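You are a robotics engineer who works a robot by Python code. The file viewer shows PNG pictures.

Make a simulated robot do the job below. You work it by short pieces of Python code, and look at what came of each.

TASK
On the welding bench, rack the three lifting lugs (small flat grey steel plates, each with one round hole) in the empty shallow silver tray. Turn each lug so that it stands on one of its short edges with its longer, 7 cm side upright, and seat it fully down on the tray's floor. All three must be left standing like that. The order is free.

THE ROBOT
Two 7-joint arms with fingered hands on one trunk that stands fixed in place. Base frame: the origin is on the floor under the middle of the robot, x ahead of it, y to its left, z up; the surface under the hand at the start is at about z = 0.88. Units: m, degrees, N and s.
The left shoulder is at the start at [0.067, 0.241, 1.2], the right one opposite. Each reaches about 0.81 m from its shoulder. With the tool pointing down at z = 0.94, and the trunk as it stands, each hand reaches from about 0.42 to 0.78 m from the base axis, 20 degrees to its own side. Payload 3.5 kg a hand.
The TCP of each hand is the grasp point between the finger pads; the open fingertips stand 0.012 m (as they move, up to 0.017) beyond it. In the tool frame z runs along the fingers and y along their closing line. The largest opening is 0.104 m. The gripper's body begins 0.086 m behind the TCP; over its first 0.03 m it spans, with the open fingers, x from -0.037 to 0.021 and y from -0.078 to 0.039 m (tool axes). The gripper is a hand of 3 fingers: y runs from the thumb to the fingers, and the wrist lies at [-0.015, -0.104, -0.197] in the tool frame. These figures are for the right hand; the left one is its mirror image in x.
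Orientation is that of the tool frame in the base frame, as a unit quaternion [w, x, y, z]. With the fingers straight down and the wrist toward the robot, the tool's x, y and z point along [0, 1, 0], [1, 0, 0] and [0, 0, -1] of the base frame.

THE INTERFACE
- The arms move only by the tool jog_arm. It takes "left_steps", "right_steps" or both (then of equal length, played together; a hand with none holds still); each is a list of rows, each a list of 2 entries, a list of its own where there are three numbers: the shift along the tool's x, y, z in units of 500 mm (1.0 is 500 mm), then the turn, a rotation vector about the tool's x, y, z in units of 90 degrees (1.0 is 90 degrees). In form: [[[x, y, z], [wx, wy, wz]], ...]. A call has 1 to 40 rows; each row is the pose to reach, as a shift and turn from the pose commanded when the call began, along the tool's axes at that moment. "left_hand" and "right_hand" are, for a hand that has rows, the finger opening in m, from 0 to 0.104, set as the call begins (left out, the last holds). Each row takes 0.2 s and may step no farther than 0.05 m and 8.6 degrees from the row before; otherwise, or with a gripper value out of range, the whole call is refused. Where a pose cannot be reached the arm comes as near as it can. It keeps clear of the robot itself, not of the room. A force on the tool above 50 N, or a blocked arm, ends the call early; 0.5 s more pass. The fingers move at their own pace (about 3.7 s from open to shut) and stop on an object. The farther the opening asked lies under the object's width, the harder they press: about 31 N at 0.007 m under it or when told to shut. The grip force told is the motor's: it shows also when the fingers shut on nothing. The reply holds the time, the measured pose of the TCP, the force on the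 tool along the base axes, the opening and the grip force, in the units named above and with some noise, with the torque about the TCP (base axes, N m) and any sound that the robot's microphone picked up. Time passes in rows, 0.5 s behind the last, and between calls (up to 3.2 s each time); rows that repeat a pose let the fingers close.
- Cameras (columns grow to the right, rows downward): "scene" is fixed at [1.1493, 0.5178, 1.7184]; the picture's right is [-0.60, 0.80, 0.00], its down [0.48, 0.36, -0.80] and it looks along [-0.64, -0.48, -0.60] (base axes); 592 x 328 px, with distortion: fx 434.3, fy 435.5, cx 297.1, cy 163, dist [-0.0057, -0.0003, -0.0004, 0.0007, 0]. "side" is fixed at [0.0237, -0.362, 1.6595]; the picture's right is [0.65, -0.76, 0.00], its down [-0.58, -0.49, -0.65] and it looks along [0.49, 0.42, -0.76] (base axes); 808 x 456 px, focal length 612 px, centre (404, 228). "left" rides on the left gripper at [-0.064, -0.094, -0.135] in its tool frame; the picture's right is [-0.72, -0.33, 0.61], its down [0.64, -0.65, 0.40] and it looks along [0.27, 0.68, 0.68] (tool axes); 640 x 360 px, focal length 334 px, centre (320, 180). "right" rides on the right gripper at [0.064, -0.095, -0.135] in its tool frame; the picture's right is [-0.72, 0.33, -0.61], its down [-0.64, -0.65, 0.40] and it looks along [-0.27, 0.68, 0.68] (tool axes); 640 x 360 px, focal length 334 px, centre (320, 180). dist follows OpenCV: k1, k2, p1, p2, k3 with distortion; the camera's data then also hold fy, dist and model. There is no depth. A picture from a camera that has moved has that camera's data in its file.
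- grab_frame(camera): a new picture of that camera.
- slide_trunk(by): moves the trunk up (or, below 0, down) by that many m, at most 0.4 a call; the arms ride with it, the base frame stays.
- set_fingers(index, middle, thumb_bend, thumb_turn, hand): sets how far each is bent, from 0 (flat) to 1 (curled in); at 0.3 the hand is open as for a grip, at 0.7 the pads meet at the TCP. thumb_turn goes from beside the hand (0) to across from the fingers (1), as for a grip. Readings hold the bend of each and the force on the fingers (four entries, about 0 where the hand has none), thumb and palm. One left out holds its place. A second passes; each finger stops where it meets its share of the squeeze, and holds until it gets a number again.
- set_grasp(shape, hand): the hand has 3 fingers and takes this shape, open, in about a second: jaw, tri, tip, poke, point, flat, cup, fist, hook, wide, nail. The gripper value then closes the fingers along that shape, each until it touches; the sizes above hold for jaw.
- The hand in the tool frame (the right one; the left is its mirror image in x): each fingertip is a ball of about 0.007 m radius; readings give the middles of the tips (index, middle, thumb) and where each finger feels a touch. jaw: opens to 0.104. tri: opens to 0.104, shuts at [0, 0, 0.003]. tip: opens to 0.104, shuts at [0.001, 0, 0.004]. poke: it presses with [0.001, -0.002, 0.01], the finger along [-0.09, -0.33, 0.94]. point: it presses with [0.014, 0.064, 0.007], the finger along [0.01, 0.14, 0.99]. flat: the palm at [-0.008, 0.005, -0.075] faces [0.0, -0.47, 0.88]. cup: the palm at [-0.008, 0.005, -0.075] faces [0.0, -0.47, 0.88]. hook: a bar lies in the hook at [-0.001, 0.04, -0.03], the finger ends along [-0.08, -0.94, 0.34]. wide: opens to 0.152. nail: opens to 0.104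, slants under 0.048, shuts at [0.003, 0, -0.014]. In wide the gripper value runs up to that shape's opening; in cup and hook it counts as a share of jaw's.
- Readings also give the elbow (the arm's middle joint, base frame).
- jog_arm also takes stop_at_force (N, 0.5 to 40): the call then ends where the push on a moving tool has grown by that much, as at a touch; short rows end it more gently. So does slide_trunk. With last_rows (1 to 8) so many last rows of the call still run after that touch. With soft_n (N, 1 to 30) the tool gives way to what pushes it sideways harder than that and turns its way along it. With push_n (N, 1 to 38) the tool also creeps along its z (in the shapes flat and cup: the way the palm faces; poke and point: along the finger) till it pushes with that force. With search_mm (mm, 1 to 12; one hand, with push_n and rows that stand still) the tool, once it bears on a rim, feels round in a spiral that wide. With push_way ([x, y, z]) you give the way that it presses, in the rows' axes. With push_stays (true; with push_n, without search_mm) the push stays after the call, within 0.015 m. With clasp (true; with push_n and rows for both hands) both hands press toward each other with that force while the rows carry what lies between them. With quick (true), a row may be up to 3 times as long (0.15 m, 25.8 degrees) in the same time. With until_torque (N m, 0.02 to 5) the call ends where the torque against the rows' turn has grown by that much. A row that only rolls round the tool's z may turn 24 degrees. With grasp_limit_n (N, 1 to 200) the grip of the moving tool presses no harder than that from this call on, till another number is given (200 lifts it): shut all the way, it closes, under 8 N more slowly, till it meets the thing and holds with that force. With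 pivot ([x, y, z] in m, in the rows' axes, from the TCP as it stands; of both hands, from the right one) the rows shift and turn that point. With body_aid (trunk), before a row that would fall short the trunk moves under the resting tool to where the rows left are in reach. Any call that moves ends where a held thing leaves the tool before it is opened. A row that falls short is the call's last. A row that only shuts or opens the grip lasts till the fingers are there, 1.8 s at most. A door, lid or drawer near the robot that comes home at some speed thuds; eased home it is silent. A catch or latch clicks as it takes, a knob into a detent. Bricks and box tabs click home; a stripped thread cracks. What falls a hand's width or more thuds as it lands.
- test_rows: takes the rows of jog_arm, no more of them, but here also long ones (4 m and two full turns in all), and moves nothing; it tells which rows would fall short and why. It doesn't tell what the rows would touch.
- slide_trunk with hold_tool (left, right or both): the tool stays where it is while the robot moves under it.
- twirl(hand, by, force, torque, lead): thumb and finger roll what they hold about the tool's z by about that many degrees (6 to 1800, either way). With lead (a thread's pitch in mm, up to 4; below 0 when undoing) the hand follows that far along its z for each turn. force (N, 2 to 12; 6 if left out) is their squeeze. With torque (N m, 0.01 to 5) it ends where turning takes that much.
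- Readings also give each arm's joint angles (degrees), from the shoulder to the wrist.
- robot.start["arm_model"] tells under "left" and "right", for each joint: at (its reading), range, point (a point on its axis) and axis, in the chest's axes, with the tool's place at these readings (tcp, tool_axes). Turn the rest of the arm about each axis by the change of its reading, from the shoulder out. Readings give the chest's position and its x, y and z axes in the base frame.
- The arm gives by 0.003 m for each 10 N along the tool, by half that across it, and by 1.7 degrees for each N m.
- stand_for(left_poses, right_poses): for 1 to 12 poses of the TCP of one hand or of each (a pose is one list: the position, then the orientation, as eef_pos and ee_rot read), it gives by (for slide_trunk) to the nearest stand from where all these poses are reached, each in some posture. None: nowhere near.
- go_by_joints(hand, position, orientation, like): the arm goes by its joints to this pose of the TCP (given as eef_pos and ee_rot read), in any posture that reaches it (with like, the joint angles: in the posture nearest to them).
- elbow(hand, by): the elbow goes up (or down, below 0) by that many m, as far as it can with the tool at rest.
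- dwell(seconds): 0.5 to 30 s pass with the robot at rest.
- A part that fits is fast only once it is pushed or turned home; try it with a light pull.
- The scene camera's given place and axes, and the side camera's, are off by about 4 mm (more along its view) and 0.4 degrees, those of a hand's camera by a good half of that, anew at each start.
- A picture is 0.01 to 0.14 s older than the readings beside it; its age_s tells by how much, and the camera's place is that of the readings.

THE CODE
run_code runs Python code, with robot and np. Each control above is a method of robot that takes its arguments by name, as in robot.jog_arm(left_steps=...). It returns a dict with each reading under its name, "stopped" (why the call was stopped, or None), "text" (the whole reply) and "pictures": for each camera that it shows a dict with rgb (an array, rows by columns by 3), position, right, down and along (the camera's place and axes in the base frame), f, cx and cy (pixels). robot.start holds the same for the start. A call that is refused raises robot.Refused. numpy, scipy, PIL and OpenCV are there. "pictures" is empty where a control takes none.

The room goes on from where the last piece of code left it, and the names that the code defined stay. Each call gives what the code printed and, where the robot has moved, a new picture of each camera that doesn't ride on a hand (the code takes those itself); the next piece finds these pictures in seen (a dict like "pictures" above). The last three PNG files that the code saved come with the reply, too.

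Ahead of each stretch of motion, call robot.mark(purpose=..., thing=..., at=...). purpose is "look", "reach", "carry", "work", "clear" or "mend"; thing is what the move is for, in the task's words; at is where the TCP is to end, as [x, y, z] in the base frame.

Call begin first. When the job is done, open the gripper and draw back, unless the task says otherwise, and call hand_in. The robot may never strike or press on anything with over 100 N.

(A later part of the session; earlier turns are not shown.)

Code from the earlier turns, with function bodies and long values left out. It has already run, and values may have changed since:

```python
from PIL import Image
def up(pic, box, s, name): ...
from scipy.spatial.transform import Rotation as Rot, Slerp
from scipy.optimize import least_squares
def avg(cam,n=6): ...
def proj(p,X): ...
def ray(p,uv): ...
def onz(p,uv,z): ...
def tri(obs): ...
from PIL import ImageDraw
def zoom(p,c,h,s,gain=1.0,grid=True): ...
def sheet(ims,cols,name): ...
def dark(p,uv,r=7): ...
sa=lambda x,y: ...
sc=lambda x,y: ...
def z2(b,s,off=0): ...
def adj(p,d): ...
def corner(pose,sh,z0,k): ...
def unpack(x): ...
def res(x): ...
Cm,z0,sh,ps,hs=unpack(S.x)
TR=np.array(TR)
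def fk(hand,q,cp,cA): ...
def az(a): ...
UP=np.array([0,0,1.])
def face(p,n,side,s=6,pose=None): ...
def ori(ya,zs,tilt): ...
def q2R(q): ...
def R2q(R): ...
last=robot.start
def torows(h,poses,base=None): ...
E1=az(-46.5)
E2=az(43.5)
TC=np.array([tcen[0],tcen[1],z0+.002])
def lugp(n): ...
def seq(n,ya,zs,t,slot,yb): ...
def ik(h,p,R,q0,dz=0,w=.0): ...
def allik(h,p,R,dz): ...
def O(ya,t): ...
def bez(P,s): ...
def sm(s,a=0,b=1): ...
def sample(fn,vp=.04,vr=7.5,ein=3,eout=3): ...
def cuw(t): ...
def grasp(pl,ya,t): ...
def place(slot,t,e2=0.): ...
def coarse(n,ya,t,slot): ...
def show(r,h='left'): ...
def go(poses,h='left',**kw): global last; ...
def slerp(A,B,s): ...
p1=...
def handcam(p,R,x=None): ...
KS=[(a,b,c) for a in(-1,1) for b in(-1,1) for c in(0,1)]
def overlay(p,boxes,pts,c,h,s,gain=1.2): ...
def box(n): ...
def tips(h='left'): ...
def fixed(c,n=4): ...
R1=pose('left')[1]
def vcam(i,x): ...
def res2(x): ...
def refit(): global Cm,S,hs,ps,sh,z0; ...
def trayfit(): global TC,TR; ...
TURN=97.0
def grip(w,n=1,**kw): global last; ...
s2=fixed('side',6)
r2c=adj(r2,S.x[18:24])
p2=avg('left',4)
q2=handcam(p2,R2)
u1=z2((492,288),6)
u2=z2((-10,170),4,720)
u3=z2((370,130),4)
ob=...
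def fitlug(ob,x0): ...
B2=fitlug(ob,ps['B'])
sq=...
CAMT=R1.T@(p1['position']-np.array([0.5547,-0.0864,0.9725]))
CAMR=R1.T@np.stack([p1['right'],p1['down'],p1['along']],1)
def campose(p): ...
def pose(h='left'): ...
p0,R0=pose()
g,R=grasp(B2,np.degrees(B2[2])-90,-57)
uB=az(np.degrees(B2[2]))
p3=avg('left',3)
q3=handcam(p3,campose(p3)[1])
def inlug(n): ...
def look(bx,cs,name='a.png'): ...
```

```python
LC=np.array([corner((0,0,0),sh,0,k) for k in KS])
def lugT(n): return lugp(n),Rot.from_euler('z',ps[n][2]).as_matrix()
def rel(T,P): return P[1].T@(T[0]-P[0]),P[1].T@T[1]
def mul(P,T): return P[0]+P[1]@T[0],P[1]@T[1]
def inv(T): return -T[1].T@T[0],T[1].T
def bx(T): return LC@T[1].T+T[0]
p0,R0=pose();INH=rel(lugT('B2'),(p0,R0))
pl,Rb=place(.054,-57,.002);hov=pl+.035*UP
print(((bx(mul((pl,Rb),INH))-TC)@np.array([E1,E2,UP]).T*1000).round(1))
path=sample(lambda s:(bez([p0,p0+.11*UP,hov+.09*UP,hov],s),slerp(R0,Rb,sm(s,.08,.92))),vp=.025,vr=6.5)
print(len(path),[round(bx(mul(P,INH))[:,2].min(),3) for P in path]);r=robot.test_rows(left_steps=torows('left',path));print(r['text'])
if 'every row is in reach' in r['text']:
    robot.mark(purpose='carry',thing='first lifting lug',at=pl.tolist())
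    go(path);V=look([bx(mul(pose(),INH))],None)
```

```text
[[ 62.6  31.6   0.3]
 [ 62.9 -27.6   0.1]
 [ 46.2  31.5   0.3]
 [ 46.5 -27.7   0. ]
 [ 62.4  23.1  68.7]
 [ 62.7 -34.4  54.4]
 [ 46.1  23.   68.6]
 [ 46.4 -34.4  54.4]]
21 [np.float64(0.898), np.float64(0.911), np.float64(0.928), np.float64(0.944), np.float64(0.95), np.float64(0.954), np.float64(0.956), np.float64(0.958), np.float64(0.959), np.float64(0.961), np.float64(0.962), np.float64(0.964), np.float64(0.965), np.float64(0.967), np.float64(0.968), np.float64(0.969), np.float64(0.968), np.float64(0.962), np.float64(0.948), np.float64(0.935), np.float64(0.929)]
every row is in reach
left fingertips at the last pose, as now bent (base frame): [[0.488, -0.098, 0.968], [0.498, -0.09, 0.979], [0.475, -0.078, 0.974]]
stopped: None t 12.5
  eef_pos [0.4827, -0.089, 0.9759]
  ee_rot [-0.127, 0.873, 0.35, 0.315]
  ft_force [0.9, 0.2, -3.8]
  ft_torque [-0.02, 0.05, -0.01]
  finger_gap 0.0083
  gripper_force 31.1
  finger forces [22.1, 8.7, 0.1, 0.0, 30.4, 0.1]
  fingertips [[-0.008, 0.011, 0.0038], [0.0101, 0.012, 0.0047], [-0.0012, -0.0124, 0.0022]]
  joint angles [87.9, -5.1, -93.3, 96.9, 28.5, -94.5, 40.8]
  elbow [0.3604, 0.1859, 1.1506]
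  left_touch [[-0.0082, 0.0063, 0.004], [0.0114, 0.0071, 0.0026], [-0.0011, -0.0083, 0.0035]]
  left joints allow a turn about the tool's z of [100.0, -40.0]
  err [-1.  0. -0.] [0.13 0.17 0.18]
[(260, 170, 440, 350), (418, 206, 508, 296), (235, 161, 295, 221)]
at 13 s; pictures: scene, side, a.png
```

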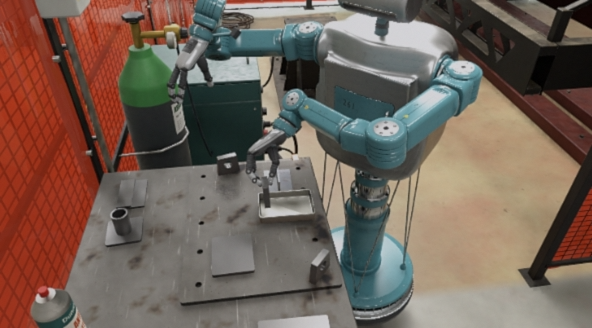

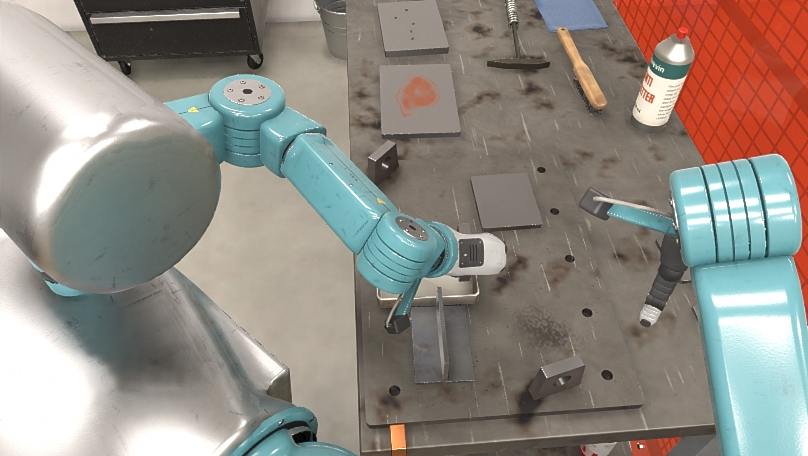

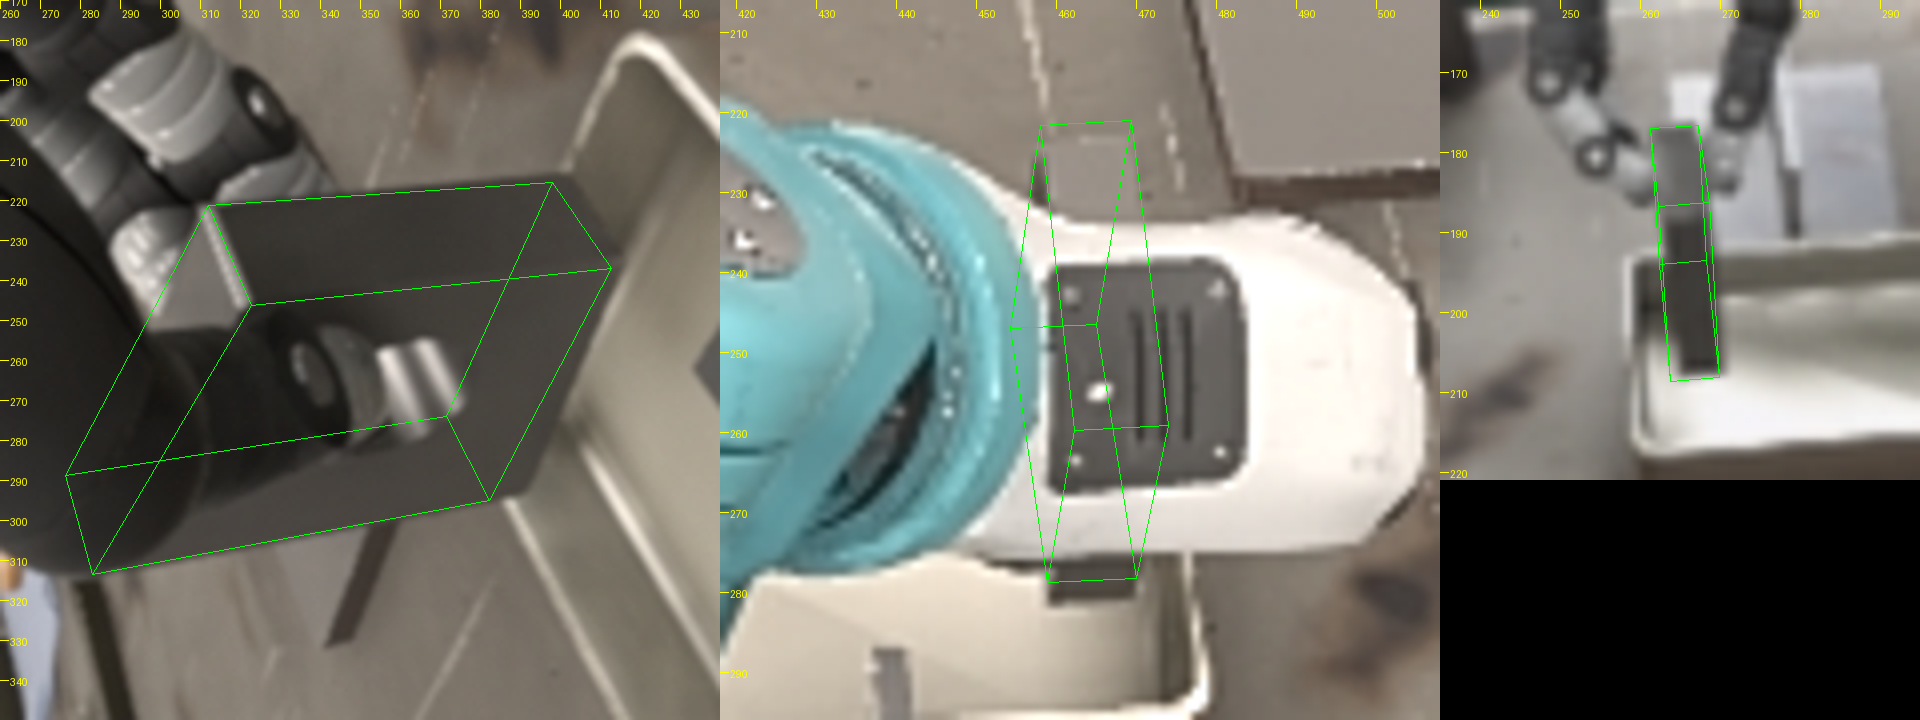

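```python
def fit6(ob,T0):
    c=bx(T0).mean(0)
    def T(x):
        R=Rot.from_rotvec(x[3:]).as_matrix();return c+x[:3]+R@(T0[0]-c),R@T0[1]
    s=least_squares(lambda x:np.concatenate([proj(p,bx(T(x))[KS.index(k)])[0]-uv for p,o in ob for k,uv in o.items()]),np.zeros(6),x_scale=.01)
    print('shift',(np.array([E1,E2,UP])@s.x[:3]*1000).round(1),'rot',np.degrees(np.array([E1,E2,UP])@s.x[3:]).round(1),np.abs(s.fun).max().round(1),s.fun.std().round(2));return T(s.x)
def intray(T): print(((bx(T)-TC)@np.array([E1,E2,UP]).T*1000).round(1))
u1=z2((260,170),4);u2=z2((418,206),8,720);u3=z2((235,161),8,1440)
T=fit6([(V[0],{(1,-1,1):u1(204,207),(1,1,1):u1(248,310),(-1,-1,1):u1(568,173),(-1,1,1):u1(624,258),(-1,1,0):u1(524,492)}),
(V[1],{(1,1,1):u2(1047,605),(1,-1,1):u2(1136,600),(1,-1,0):u2(1130,137)}),
(V[2],{(-1,-1,0):u3(1679,377),(-1,1,0):u3(1726,373),(1,-1,0):u3(1661,211),(1,1,0):u3(1710,208),(1,1,1):u3(1698,121)})],mul(pose(),INH))
intray(T)
V=look([bx(T)],None)
im,b=overlay(V[0],[bx(T)],[],(460,250),180,3,1.6);d=ImageDraw.Draw(im);uv=(proj(V[0],TR[[0,1,2]])-b[:2])*3;d.line([tuple(u) for u in uv],fill='red');uv=(proj(V[0],TR[4])[0]-b[:2])*3;d.ellipse([*(uv-3),*(uv+3)],fill='red');im.save('b.png')
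```

```text
shift [ -5.5 -10.2   2.8] rot [-1.  -0.6 -1.6] 17.5 5.12
[[ 57.3  20.   37.5]
 [ 56.1 -39.2  38.3]
 [ 41.   20.3  37.4]
 [ 39.8 -38.9  38.2]
 [ 56.4  12.7 106. ]
 [ 55.4 -45.   92.7]
 [ 40.1  13.  105.9]
 [ 39.1 -44.7  92.6]]
[(260, 170, 440, 350), (416, 211, 506, 301), (237, 157, 297, 217)]
at 13 s; pictures: a.png, b.png
```

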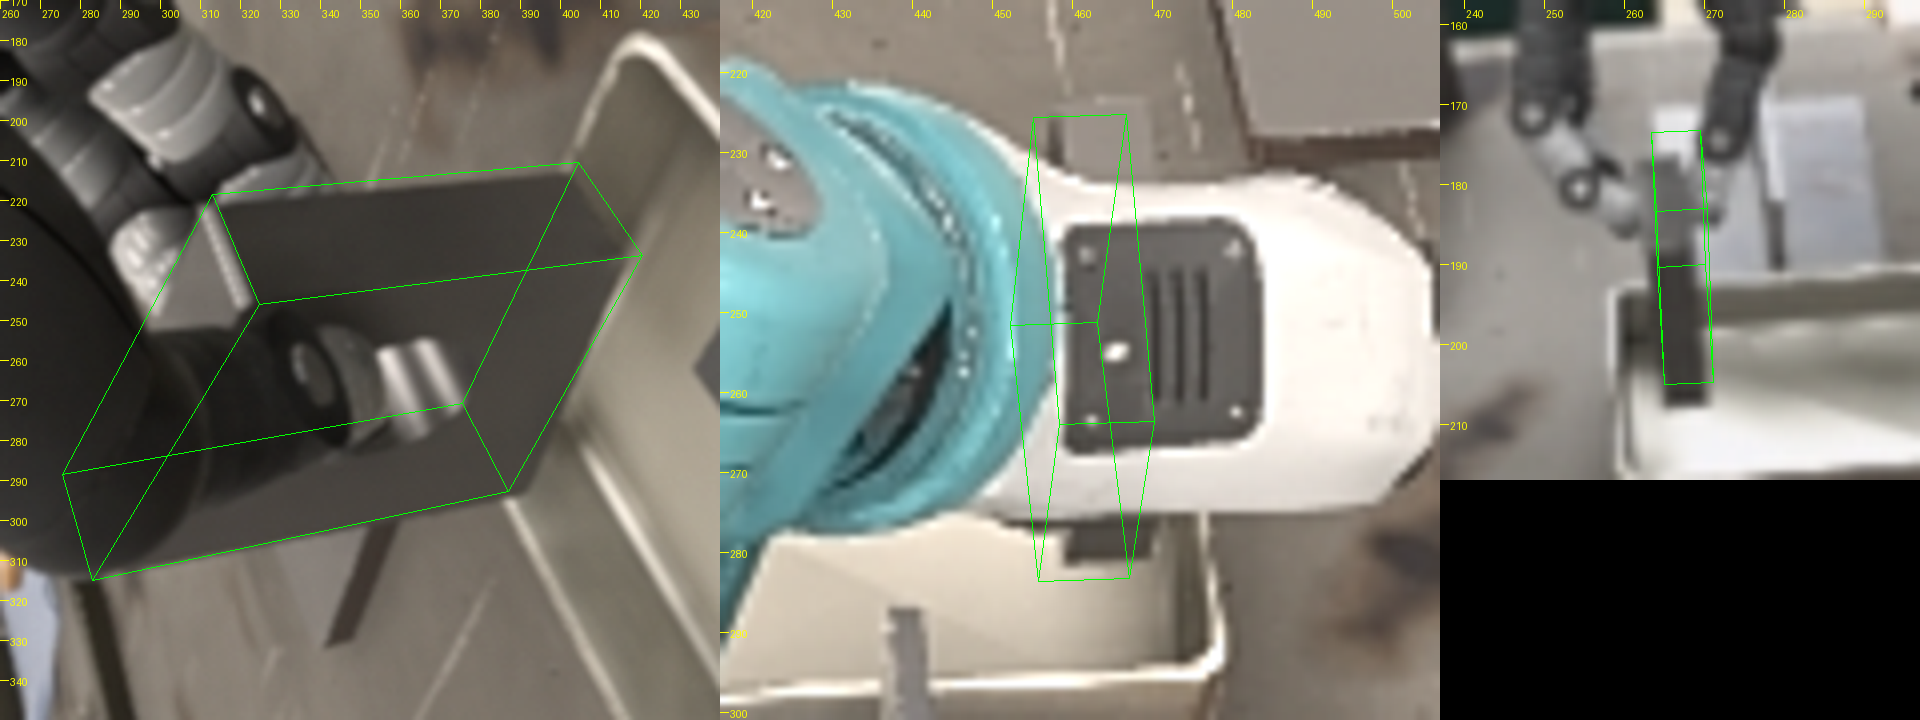

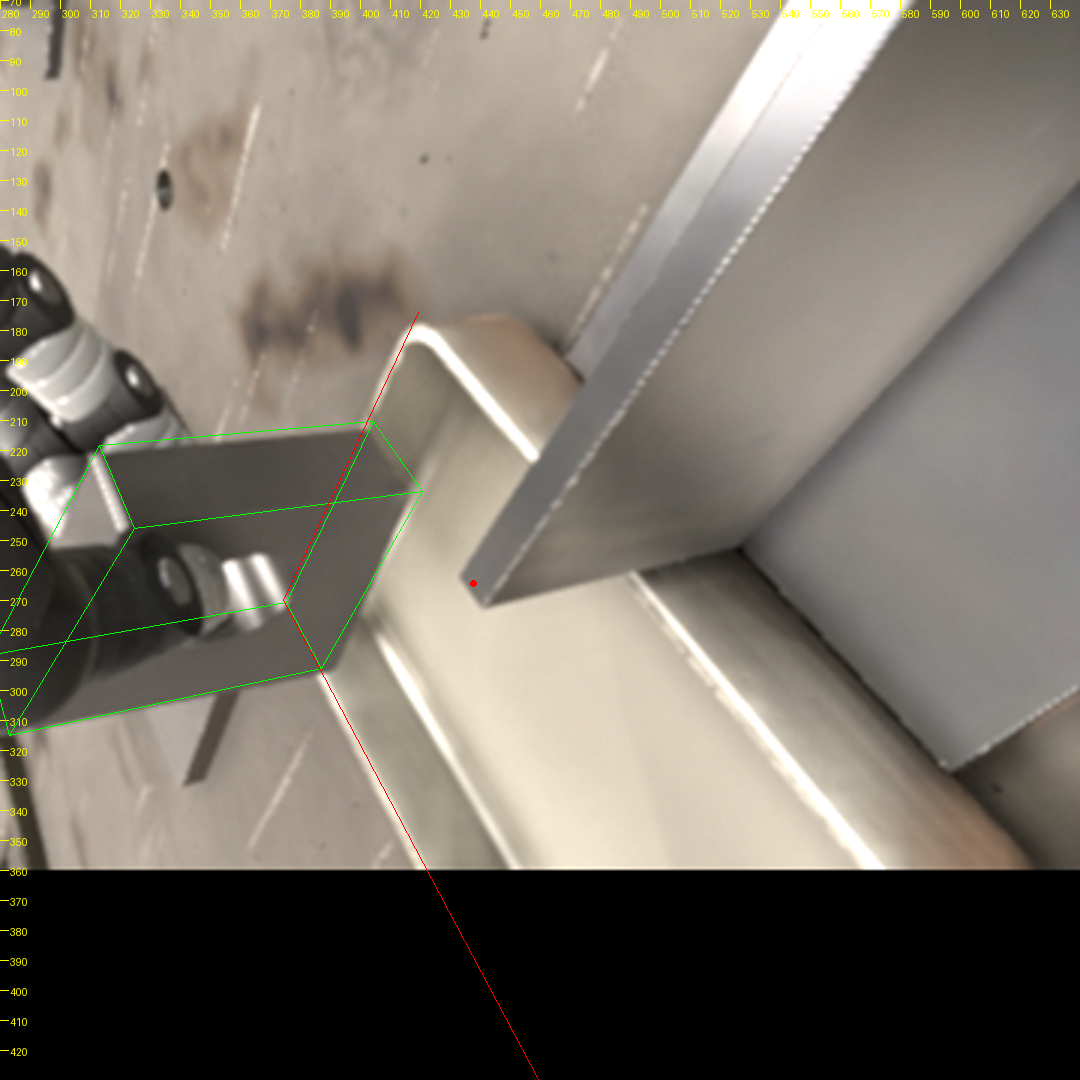

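```python
T=fit6([(V[0],{(1,-1,1):u1(204,207),(1,1,1):u1(248,310),(-1,-1,1):u1(568,173),(-1,1,1):u1(624,258),(-1,1,0):u1(524,492)}),
(V[1],{(-1,1,1):u2(1047,605),(-1,-1,1):u2(1136,600),(1,-1,0):u2(1130,137)}),
(V[2],{(-1,-1,0):u3(1679,377),(-1,1,0):u3(1726,373),(1,-1,0):u3(1661,211),(1,1,0):u3(1710,208),(1,1,1):u3(1698,121)})],mul(pose(),INH))
intray(T)
V=look([bx(T)],None)
print((V[0]['position']-TC)@np.array([E1,E2,UP]).T)
```

```text
shift [-1.4 -2.5 -1.4] rot [-4.2  1.2  0.3] 0.8 0.38
[[ 59.3  26.2  31.3]
 [ 60.1 -32.9  35.5]
 [ 43.   26.   31.7]
 [ 43.8 -33.1  35.8]
 [ 60.9  22.7 100.1]
 [ 61.4 -35.6  90.1]
 [ 44.6  22.5 100.5]
 [ 45.  -35.8  90.5]]
[(260, 170, 440, 350), (418, 208, 508, 298), (235, 161, 295, 221)]
[-0.04143556 -0.16104257  0.14390015]
at 13 s; pictures: a.png
```

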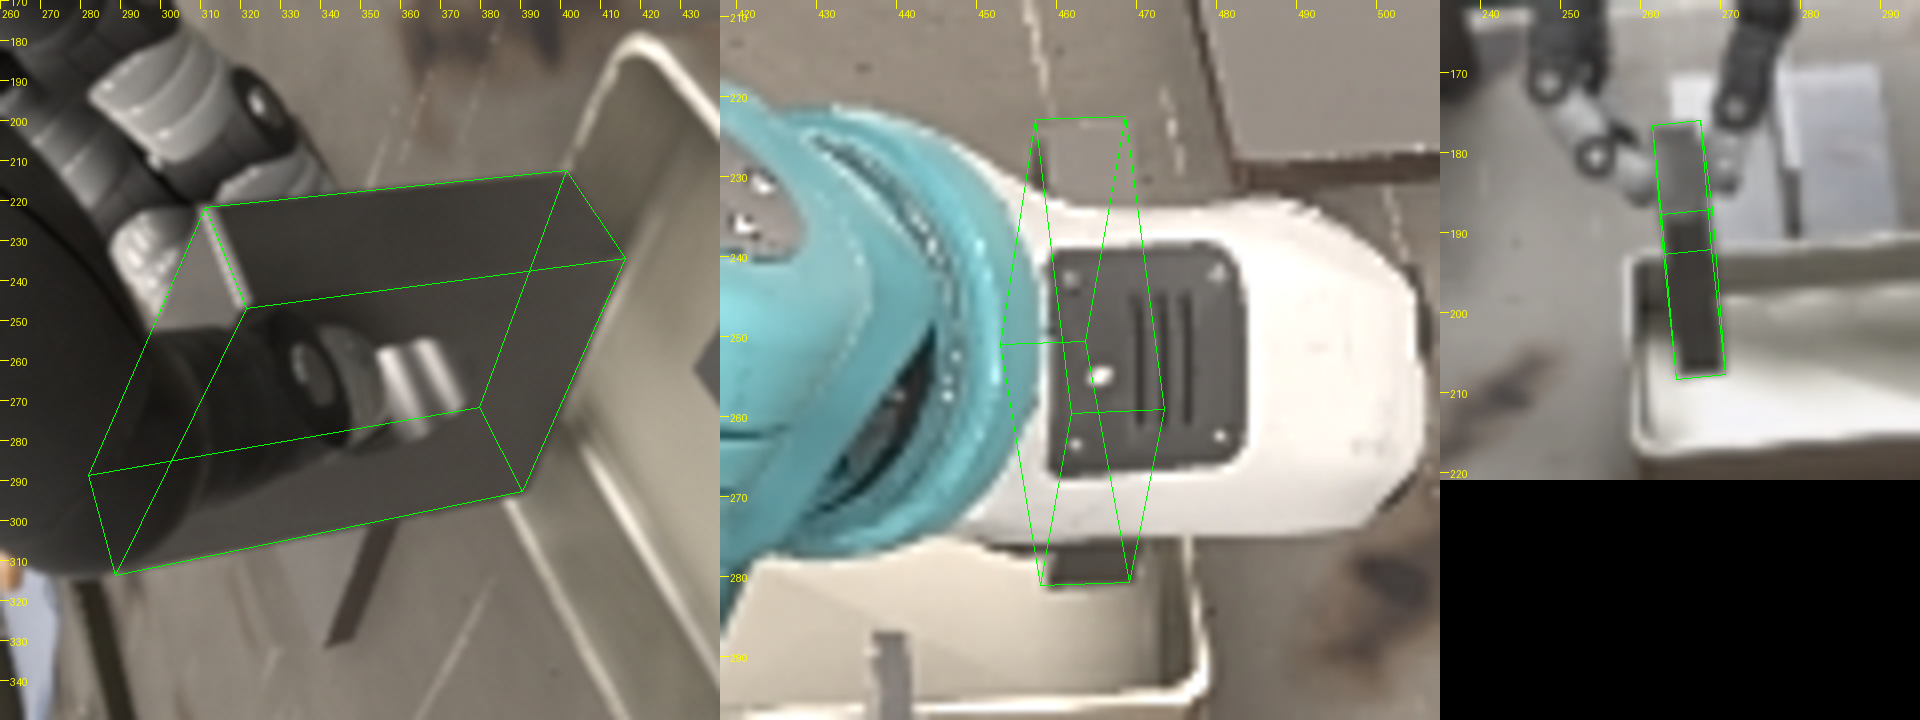

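```python
P2=campose(p2);zz=z2((460,225),8,720)
for nm,uv,xx in [('itip',(1228,318),-.005),('dip',(1268,230),-.012),('pip',(1263,90),-.014),('ttip',(981,383),0),('tip',(916,291),-.008)]:
    o=P2[1].T@(s2['position']-P2[0]);d=P2[1].T@ray(s2,zz(*uv));print(nm,(o+d*(xx-o[0])/d[0]).round(4))
def target(T,slot,e2):
    B=bx(T);u=-1 if B[:4,2].mean()<B[4:,2].mean() else 1
    a=np.radians(TURN-90);n=np.array([u*np.cos(a),0,np.sin(a)]);v=np.array([0,np.sign(T[1][:,1]@E1),0])
    R=np.stack([-UP,E1,np.cross(-UP,E1)],1)@np.stack([n,v,np.cross(n,v)],1).T
    c=(LC[:4] if u<0 else LC[4:]).mean(0)
    return TC+slot*E1+e2*E2-R@c,R
def lower(T,slot,e2,pre=.003,n=7):
    P0=pose();I=rel(T,P0);Pg=mul(target(T,slot,e2),inv(I));a=Pg[0]+pre*UP
    path=sample(lambda s:(np.r_[(P0[0]+(a-P0[0])*sm(s,-.3,.7)*(s>0))[:2],(P0[0]+(a-P0[0])*s)[2]] if 0 else bez([P0[0],np.r_[a[:2],.6*P0[0][2]+.4*a[2]],a],s),slerp(P0[1],Pg[1],min(1,s*1.2))),vp=.005,ein=0,eout=1)
    path+=[(a-.0008*(i+1)*UP,Pg[1]) for i in range(n)]
    go(path,stop_at_force=4);P=pose();print('height over goal',((P[0]-Pg[0])*1000).round(1));return I
INH=lower(T,.056,0.0)
V=look([bx(mul(pose(),INH))],None);intray(mul(pose(),INH))
```

```text
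itip [-0.005   0.0227  0.0035]
dip [-0.012   0.0322 -0.0098]
pip [-0.014   0.0384 -0.0343]
ttip [ 0.     -0.0244  0.0024]
tip [-0.008  -0.0339 -0.0166]
stopped: stopped in row 11 (left hand): the force on the tool changed by as much as was asked; the commanded pose now lies on the row's line, as far along as the tool got t 15.3
  eef_pos [0.4841, -0.0902, 0.9435]
  ee_rot [-0.129, 0.862, 0.343, 0.351]
  ft_force [-0.4, 0.2, -3.7]
  ft_torque [-0.09, 0.06, 0.0]
  finger_gap 0.0083
  gripper_force 30.9
  finger forces [22.2, 7.6, 0.0, 0.0, 30.1, 0.0]
  fingertips [[-0.0067, 0.0106, 0.0045], [0.0107, 0.0116, 0.0027], [-0.0008, -0.013, 0.0032]]
  joint angles [77.0, -6.0, -92.0, 94.7, 14.2, -95.8, 34.6]
  elbow [0.3448, 0.181, 1.0927]
  left_touch [[-0.0067, 0.0071, 0.0034], [0.011, 0.0067, 0.0027], [-0.0018, -0.0092, 0.0027]]
  left joints allow a turn about the tool's z of [90.0, -60.0]
  stopped in row 11 (left hand) the force on the tool changed by as much as was asked; the commanded pose now lies on the row's line, as far along as the tool got
  err [-0.1 -0.6  5.7] [ 0.01  0.22 -0.22]
height over goal [-0.1 -0.6  3.1]
[(260, 170, 440, 350), (419, 220, 509, 310), (234, 170, 294, 230)]
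[[ 64.6  29.    3. ]
 [ 64.4 -30.3   3. ]
 [ 48.3  29.    3. ]
 [ 48.  -30.2   3.1]
 [ 64.7  20.7  71.4]
 [ 64.5 -36.8  57.3]
 [ 48.4  20.8  71.4]
 [ 48.1 -36.7  57.4]]
at 15 s; pictures: scene, side, a.png
```

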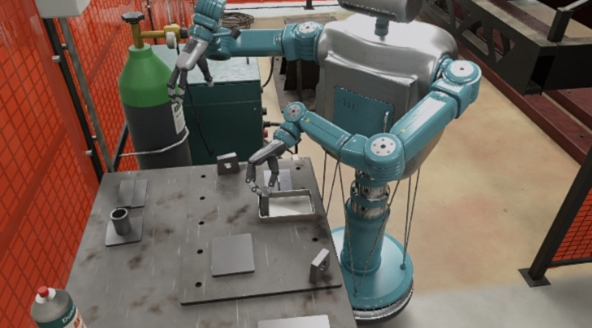

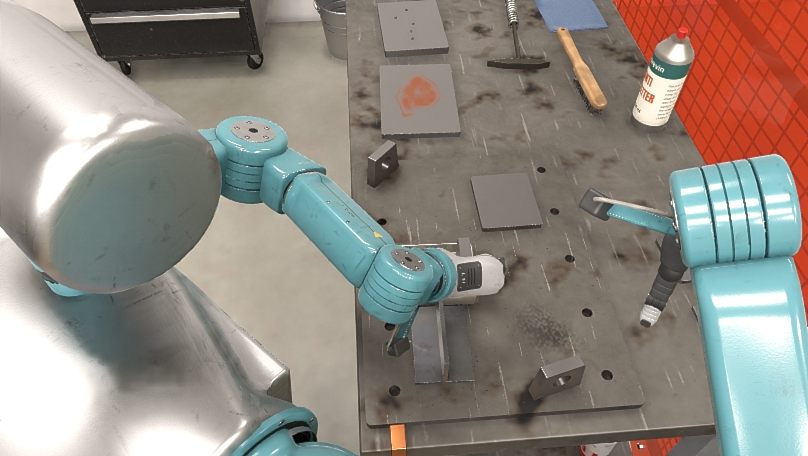

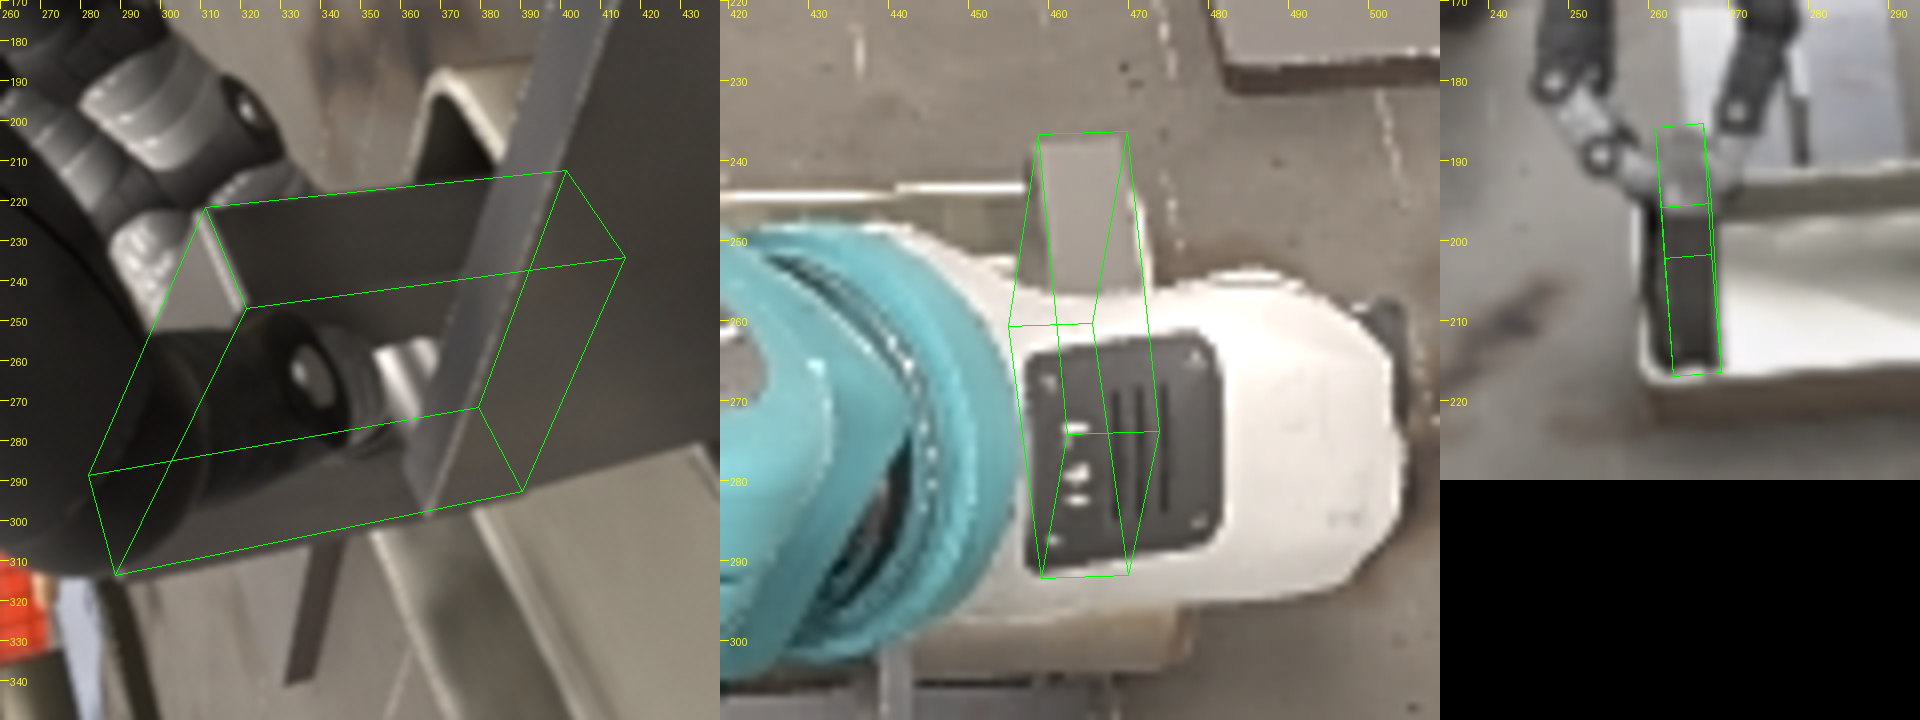

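```python
P0=pose()
go([(P0[0]-.0006*(i+1)*UP,P0[1]) for i in range(7)],stop_at_force=9)
V=look([bx(mul(pose(),INH))],None);intray(mul(pose(),INH))
```

```text
stopped: None t 17.0
  eef_pos [0.485, -0.0916, 0.9424]
  ee_rot [-0.128, 0.862, 0.343, 0.352]
  ft_force [0.6, -0.6, 3.6]
  ft_torque [-0.07, 0.02, 0.04]
  finger_gap 0.0083
  gripper_force 31.0
  finger forces [22.1, 9.3, 0.1, 0.0, 30.0, 0.0]
  fingertips [[-0.0052, 0.0104, 0.0041], [0.0094, 0.0115, 0.0032], [-0.0001, -0.0126, 0.0022]]
  joint angles [76.9, -6.1, -92.2, 94.4, 13.8, -95.6, 34.7]
  elbow [0.3478, 0.1768, 1.0967]
  left_touch [[-0.0054, 0.0072, 0.0035], [0.01, 0.0079, 0.0032], [0.0003, -0.0094, 0.0035]]
  left joints allow a turn about the tool's z of [90.0, -60.0]
  err [ 0.4 -1.   3.8] [-0.   -0.25  0.14]
[(260, 170, 440, 350), (419, 221, 509, 311), (234, 170, 294, 230)]
[[ 65.6  28.7   2.8]
 [ 65.5 -30.5   2.6]
 [ 49.2  28.7   2.8]
 [ 49.2 -30.5   2.6]
 [ 65.6  20.2  71.2]
 [ 65.5 -37.2  56.9]
 [ 49.2  20.3  71.2]
 [ 49.1 -37.2  56.9]]
at 17 s; pictures: scene, side, a.png
```

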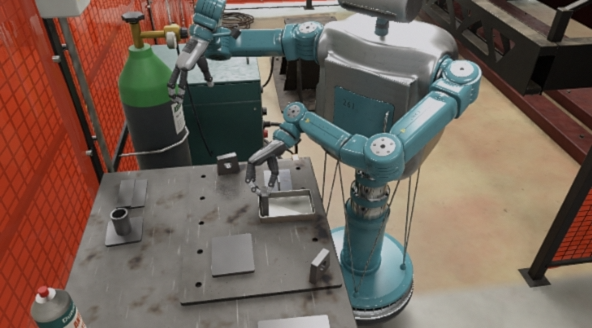

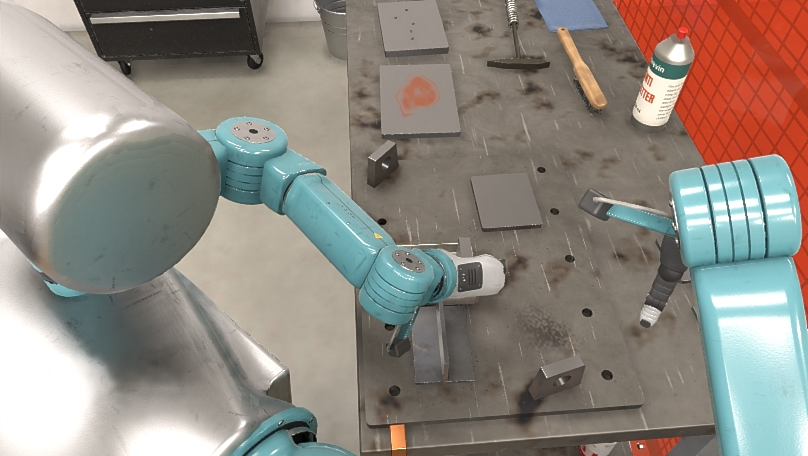

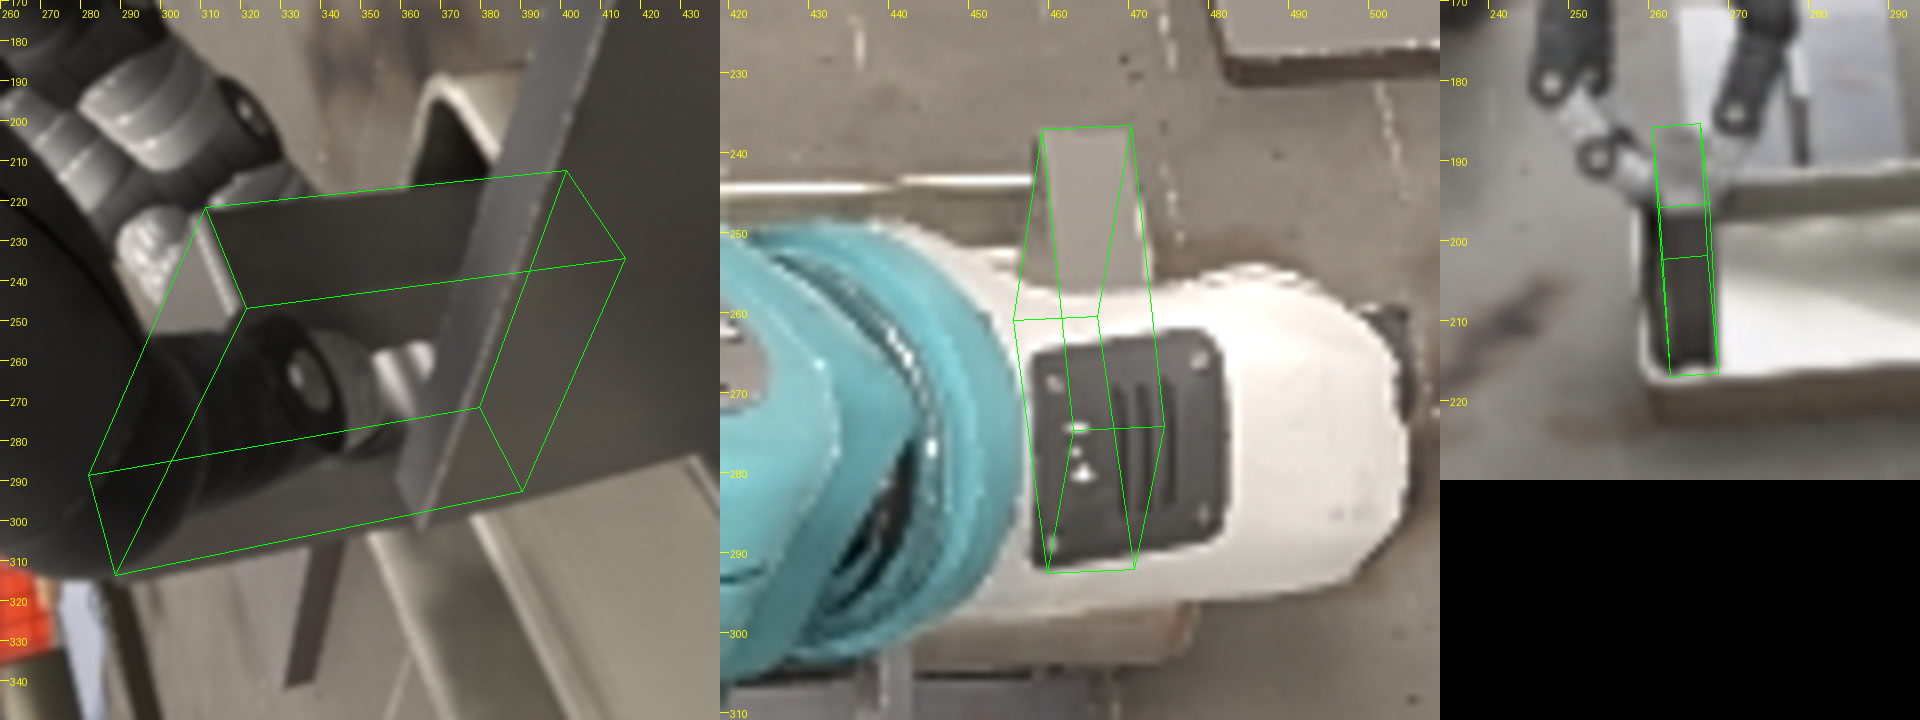

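```python
TB=mul(pose(),INH)
P0=pose();back=P0[0]-.03*P0[1][:,2]+.022*UP
robot.mark(purpose='clear',thing='first lifting lug',at=back.tolist())
grip(.032)
P0=pose();g,R=grasp(ps['C'],np.degrees(ps['C'][2])-90,46);pre=g-.05*R[:,2]
def leave(P0,back,pre,R,lift=.03):
    d=back-P0[0]
    def fn(s):
        if s<.2: return P0[0]+d*s/.2,P0[1]
        t=(s-.2)/.8;return bez([back,back+d*.9,pre-lift*1.5*R[:,2],pre],t),slerp(P0[1],R,sm(t,0,.95))
    return sample(fn,vp=.028,vr=7.5)
path=leave(P0,back,pre,R);print(np.array([p for p,_ in path]).round(3))
r=robot.test_rows(left_steps=torows('left',path));print(r['text'])
if 'every row is in reach' in r['text'] and last['left_finger_gap']>.028:
    robot.mark(purpose='reach',thing='second lifting lug',at=g.tolist())
    go(path);V=look([box('C')],None)
    a=overlay(V[0],[box('C')],tips(),(400,270),90,5);b=overlay(V[1],[bx(TB)],[],(440,270),75,6);sheet([a[0],b[0]],2,'b.png');print(a[1],b[1])
```

```text
stopped: None t 19.0
  eef_pos [0.4851, -0.0916, 0.9429]
  ee_rot [-0.131, 0.862, 0.342, 0.352]
  ft_force [0.1, -0.2, 0.5]
  ft_torque [0.01, -0.04, -0.01]
  finger_gap 0.0307
  gripper_force 0.1
  finger forces [0.0, 0.1, 0.0, 0.0, 0.1, 0.0]
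  fingertips [[-0.0052, 0.0238, 0.0035], [0.0095, 0.0228, 0.0048], [-0.0005, -0.0245, 0.0035]]
  joint angles [76.9, -6.1, -92.1, 94.4, 13.9, -95.7, 34.5]
  elbow [0.3478, 0.1768, 1.0967]
  left_mean force [0.05, -0.24, -0.22]
  right_mean force [-0.19, 0.08, -0.09]
  left joints allow a turn about the tool's z of [90.0, -60.0]
[[ 0.483 -0.094  0.949]
 [ 0.479 -0.097  0.961]
 [ 0.472 -0.103  0.979]
 [ 0.461 -0.113  0.998]
 [ 0.45  -0.126  1.005]
 [ 0.44  -0.138  1.007]
 [ 0.431 -0.149  1.008]
 [ 0.422 -0.161  1.008]
 [ 0.414 -0.172  1.007]
 [ 0.406 -0.184  1.005]
 [ 0.399 -0.196  1.002]
 [ 0.392 -0.209  0.998]
 [ 0.386 -0.223  0.993]
 [ 0.383 -0.235  0.986]
 [ 0.385 -0.245  0.977]
 [ 0.388 -0.248  0.973]]
every row is in reach
left fingertips at the last pose, as now bent (base frame): [[0.375, -0.266, 0.962], [0.384, -0.272, 0.974], [0.401, -0.228, 0.967]]
stopped: None t 22.7
  eef_pos [0.3879, -0.2476, 0.9692]
  ee_rot [0.104, 0.89, -0.237, 0.376]
  ft_force [0.2, -0.6, -0.1]
  ft_torque [0.02, -0.02, -0.03]
  finger_gap 0.032
  gripper_force 0.1
  finger forces [0.0, 0.1, 0.0, 0.0, 0.0, 0.0]
  fingertips [[-0.0052, 0.0238, 0.0035], [0.0118, 0.0234, 0.0042], [-0.0005, -0.0245, 0.0035]]
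  joint angles [83.9, -4.6, -93.6, 96.4, 43.3, -40.2, -18.8]
  elbow [0.3558, 0.1882, 1.1287]
  left joints allow a turn about the tool's z of [60.0, -60.0]
  err [ 0.7  2.  -4.8] [-0.1   0.24  0.01]
[(260, 170, 440, 350), (513, 332, 603, 422), (197, 134, 257, 194)]
(310, 180, 490, 360) (365, 195, 515, 345)
at 23 s; pictures: scene, side, a.png, b.png
```

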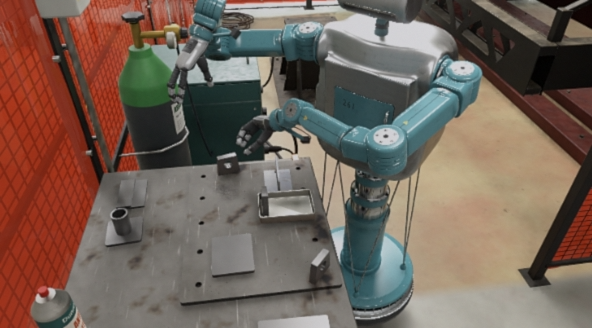

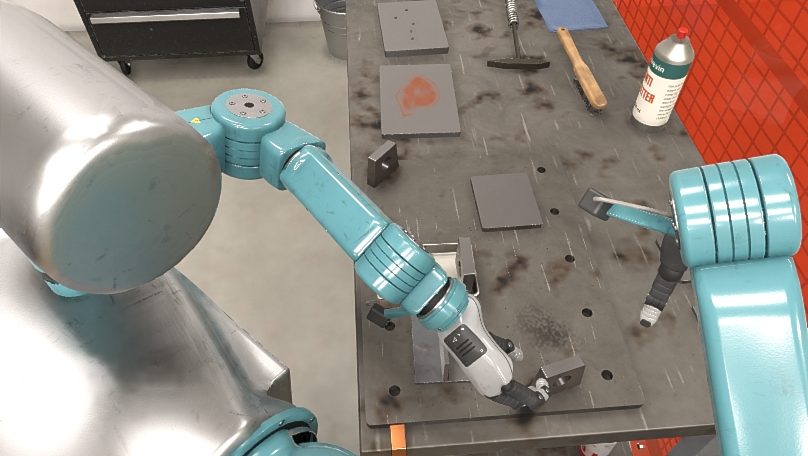

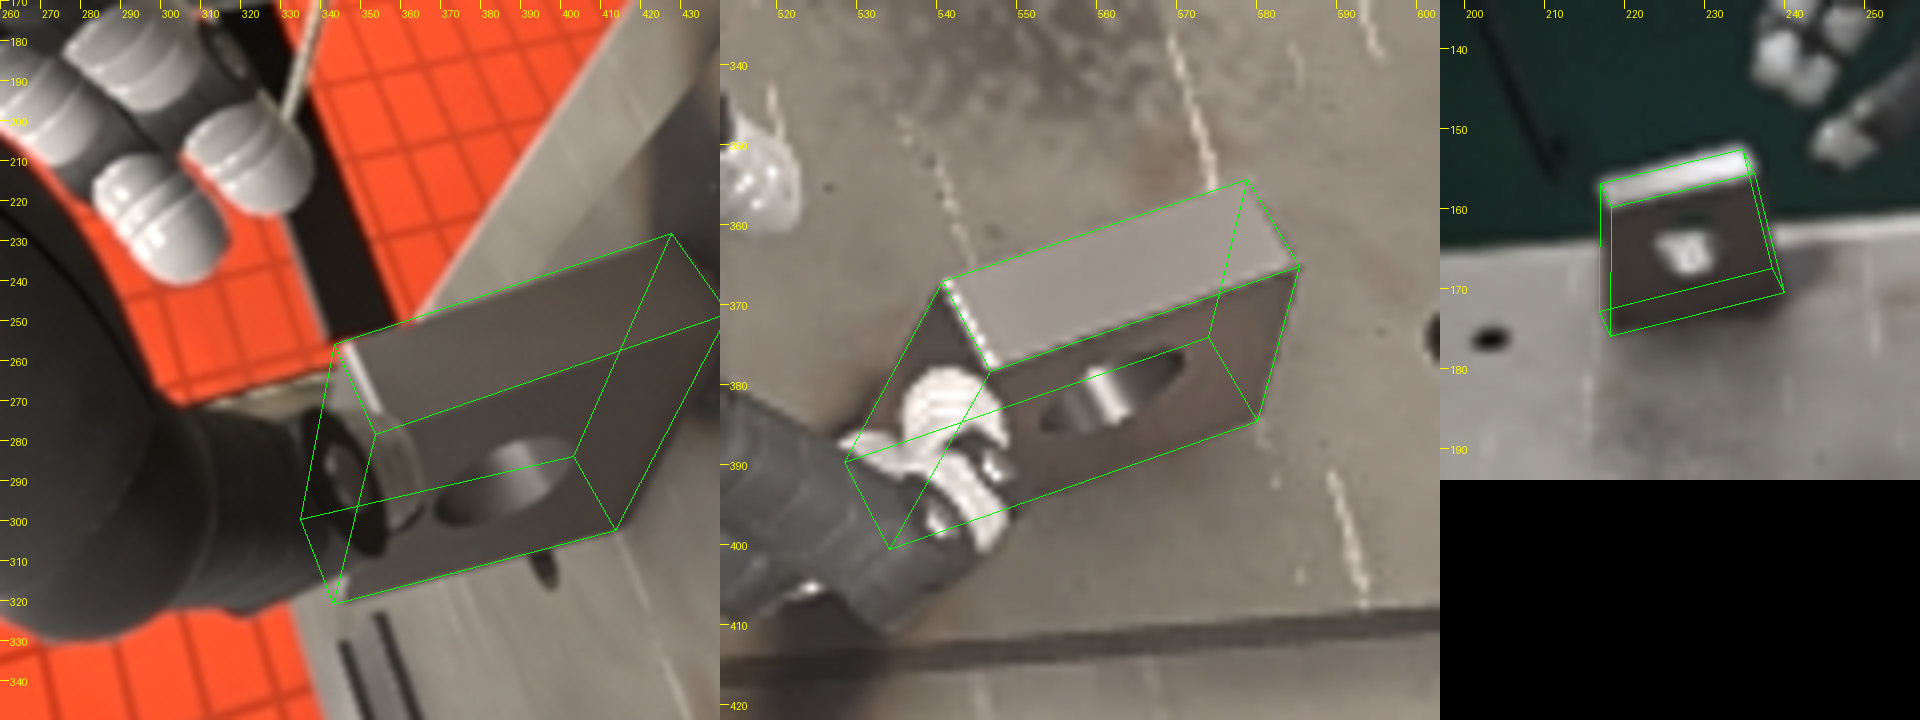

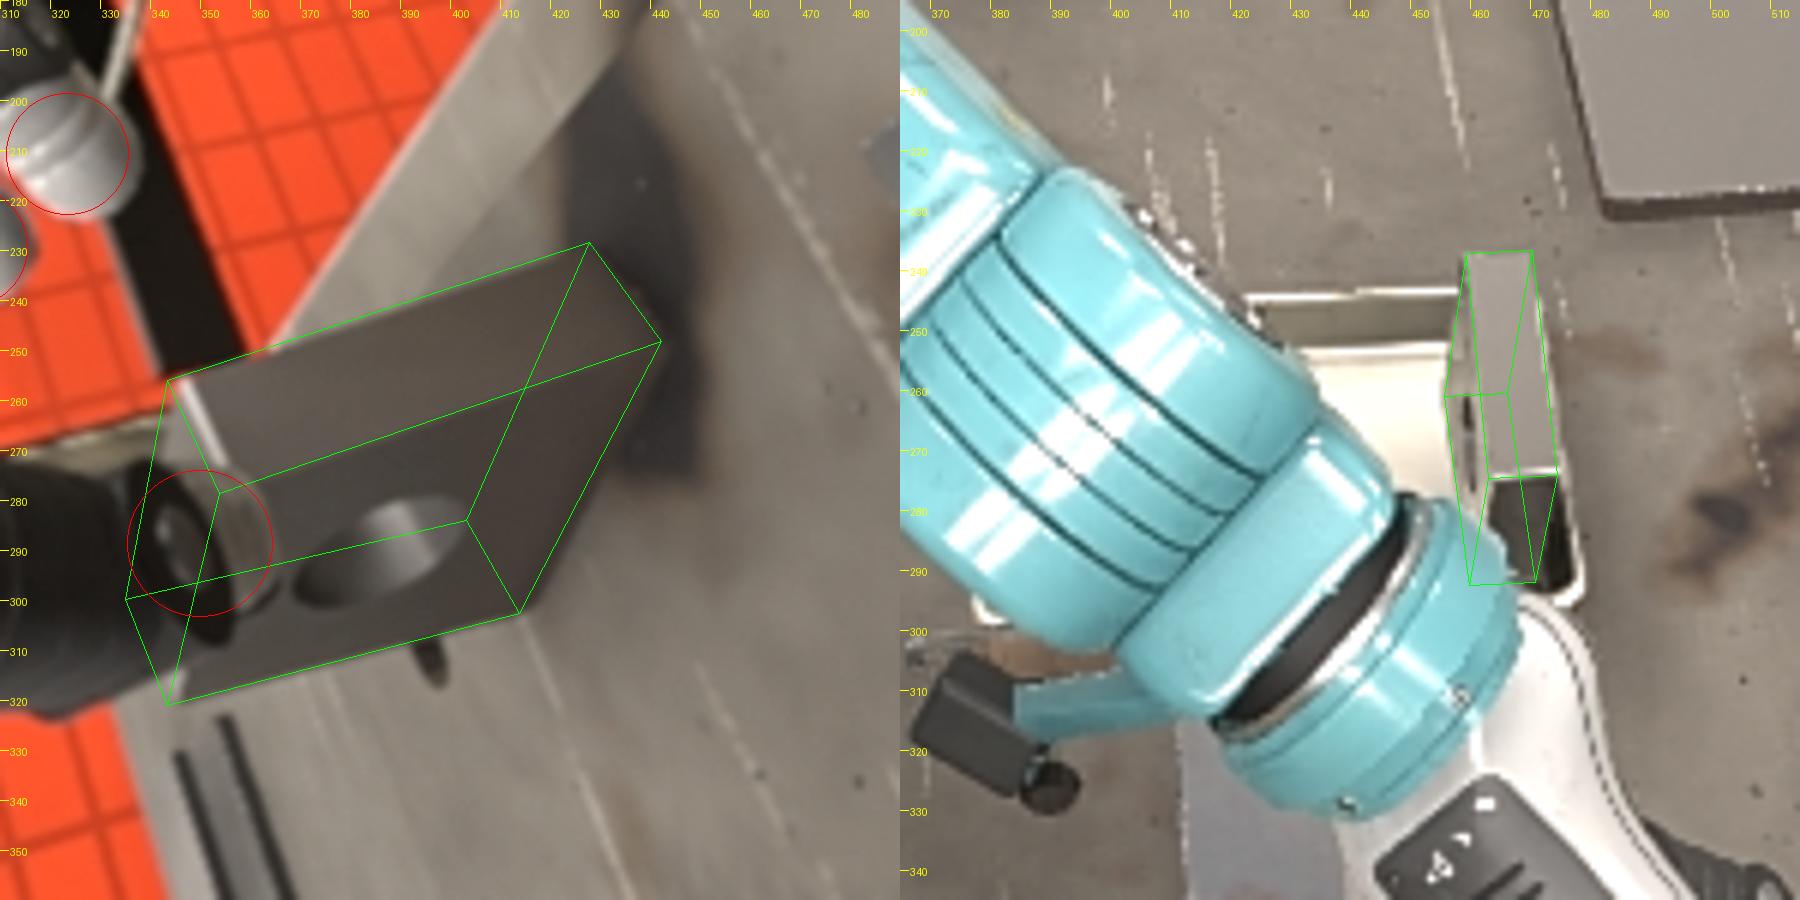

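```python
p0,R0=pose();g,R=grasp(ps['C'],np.degrees(ps['C'][2])-90,46)
go(sample(lambda s:(p0+(g-p0)*s,slerp(R0,R,s)),vp=.02,ein=1,eout=2))
V=look([box('C')],None);inlug('C')
```

```text
stopped: None t 24.0
  eef_pos [0.4164, -0.2658, 0.9395]
  ee_rot [0.103, 0.887, -0.239, 0.381]
  ft_force [-0.1, -0.2, 1.1]
  ft_torque [-0.02, -0.02, 0.0]
  finger_gap 0.032
  gripper_force 0.0
  finger forces [0.0, 0.1, 0.0, 0.0, 0.1, 0.0]
  fingertips [[-0.0052, 0.0238, 0.0035], [0.0118, 0.0234, 0.0042], [0.0002, -0.0248, 0.0024]]
  joint angles [79.5, -8.3, -93.5, 84.4, 46.6, -35.0, -28.8]
  elbow [0.3464, 0.1682, 1.1073]
  left joints allow a turn about the tool's z of [50.0, -50.0]
  err [-1.2 -0.   2.5] [-0.18 -0.47  0.05]
[(260, 170, 440, 350), (513, 332, 603, 422), (197, 134, 257, 194)]
[[-22.3 -24.5  42. ]
 [-10.1 -24.1  53.8]
 [-19.4  24.1  46.7]]
at 24 s; pictures: scene, side, a.png
```

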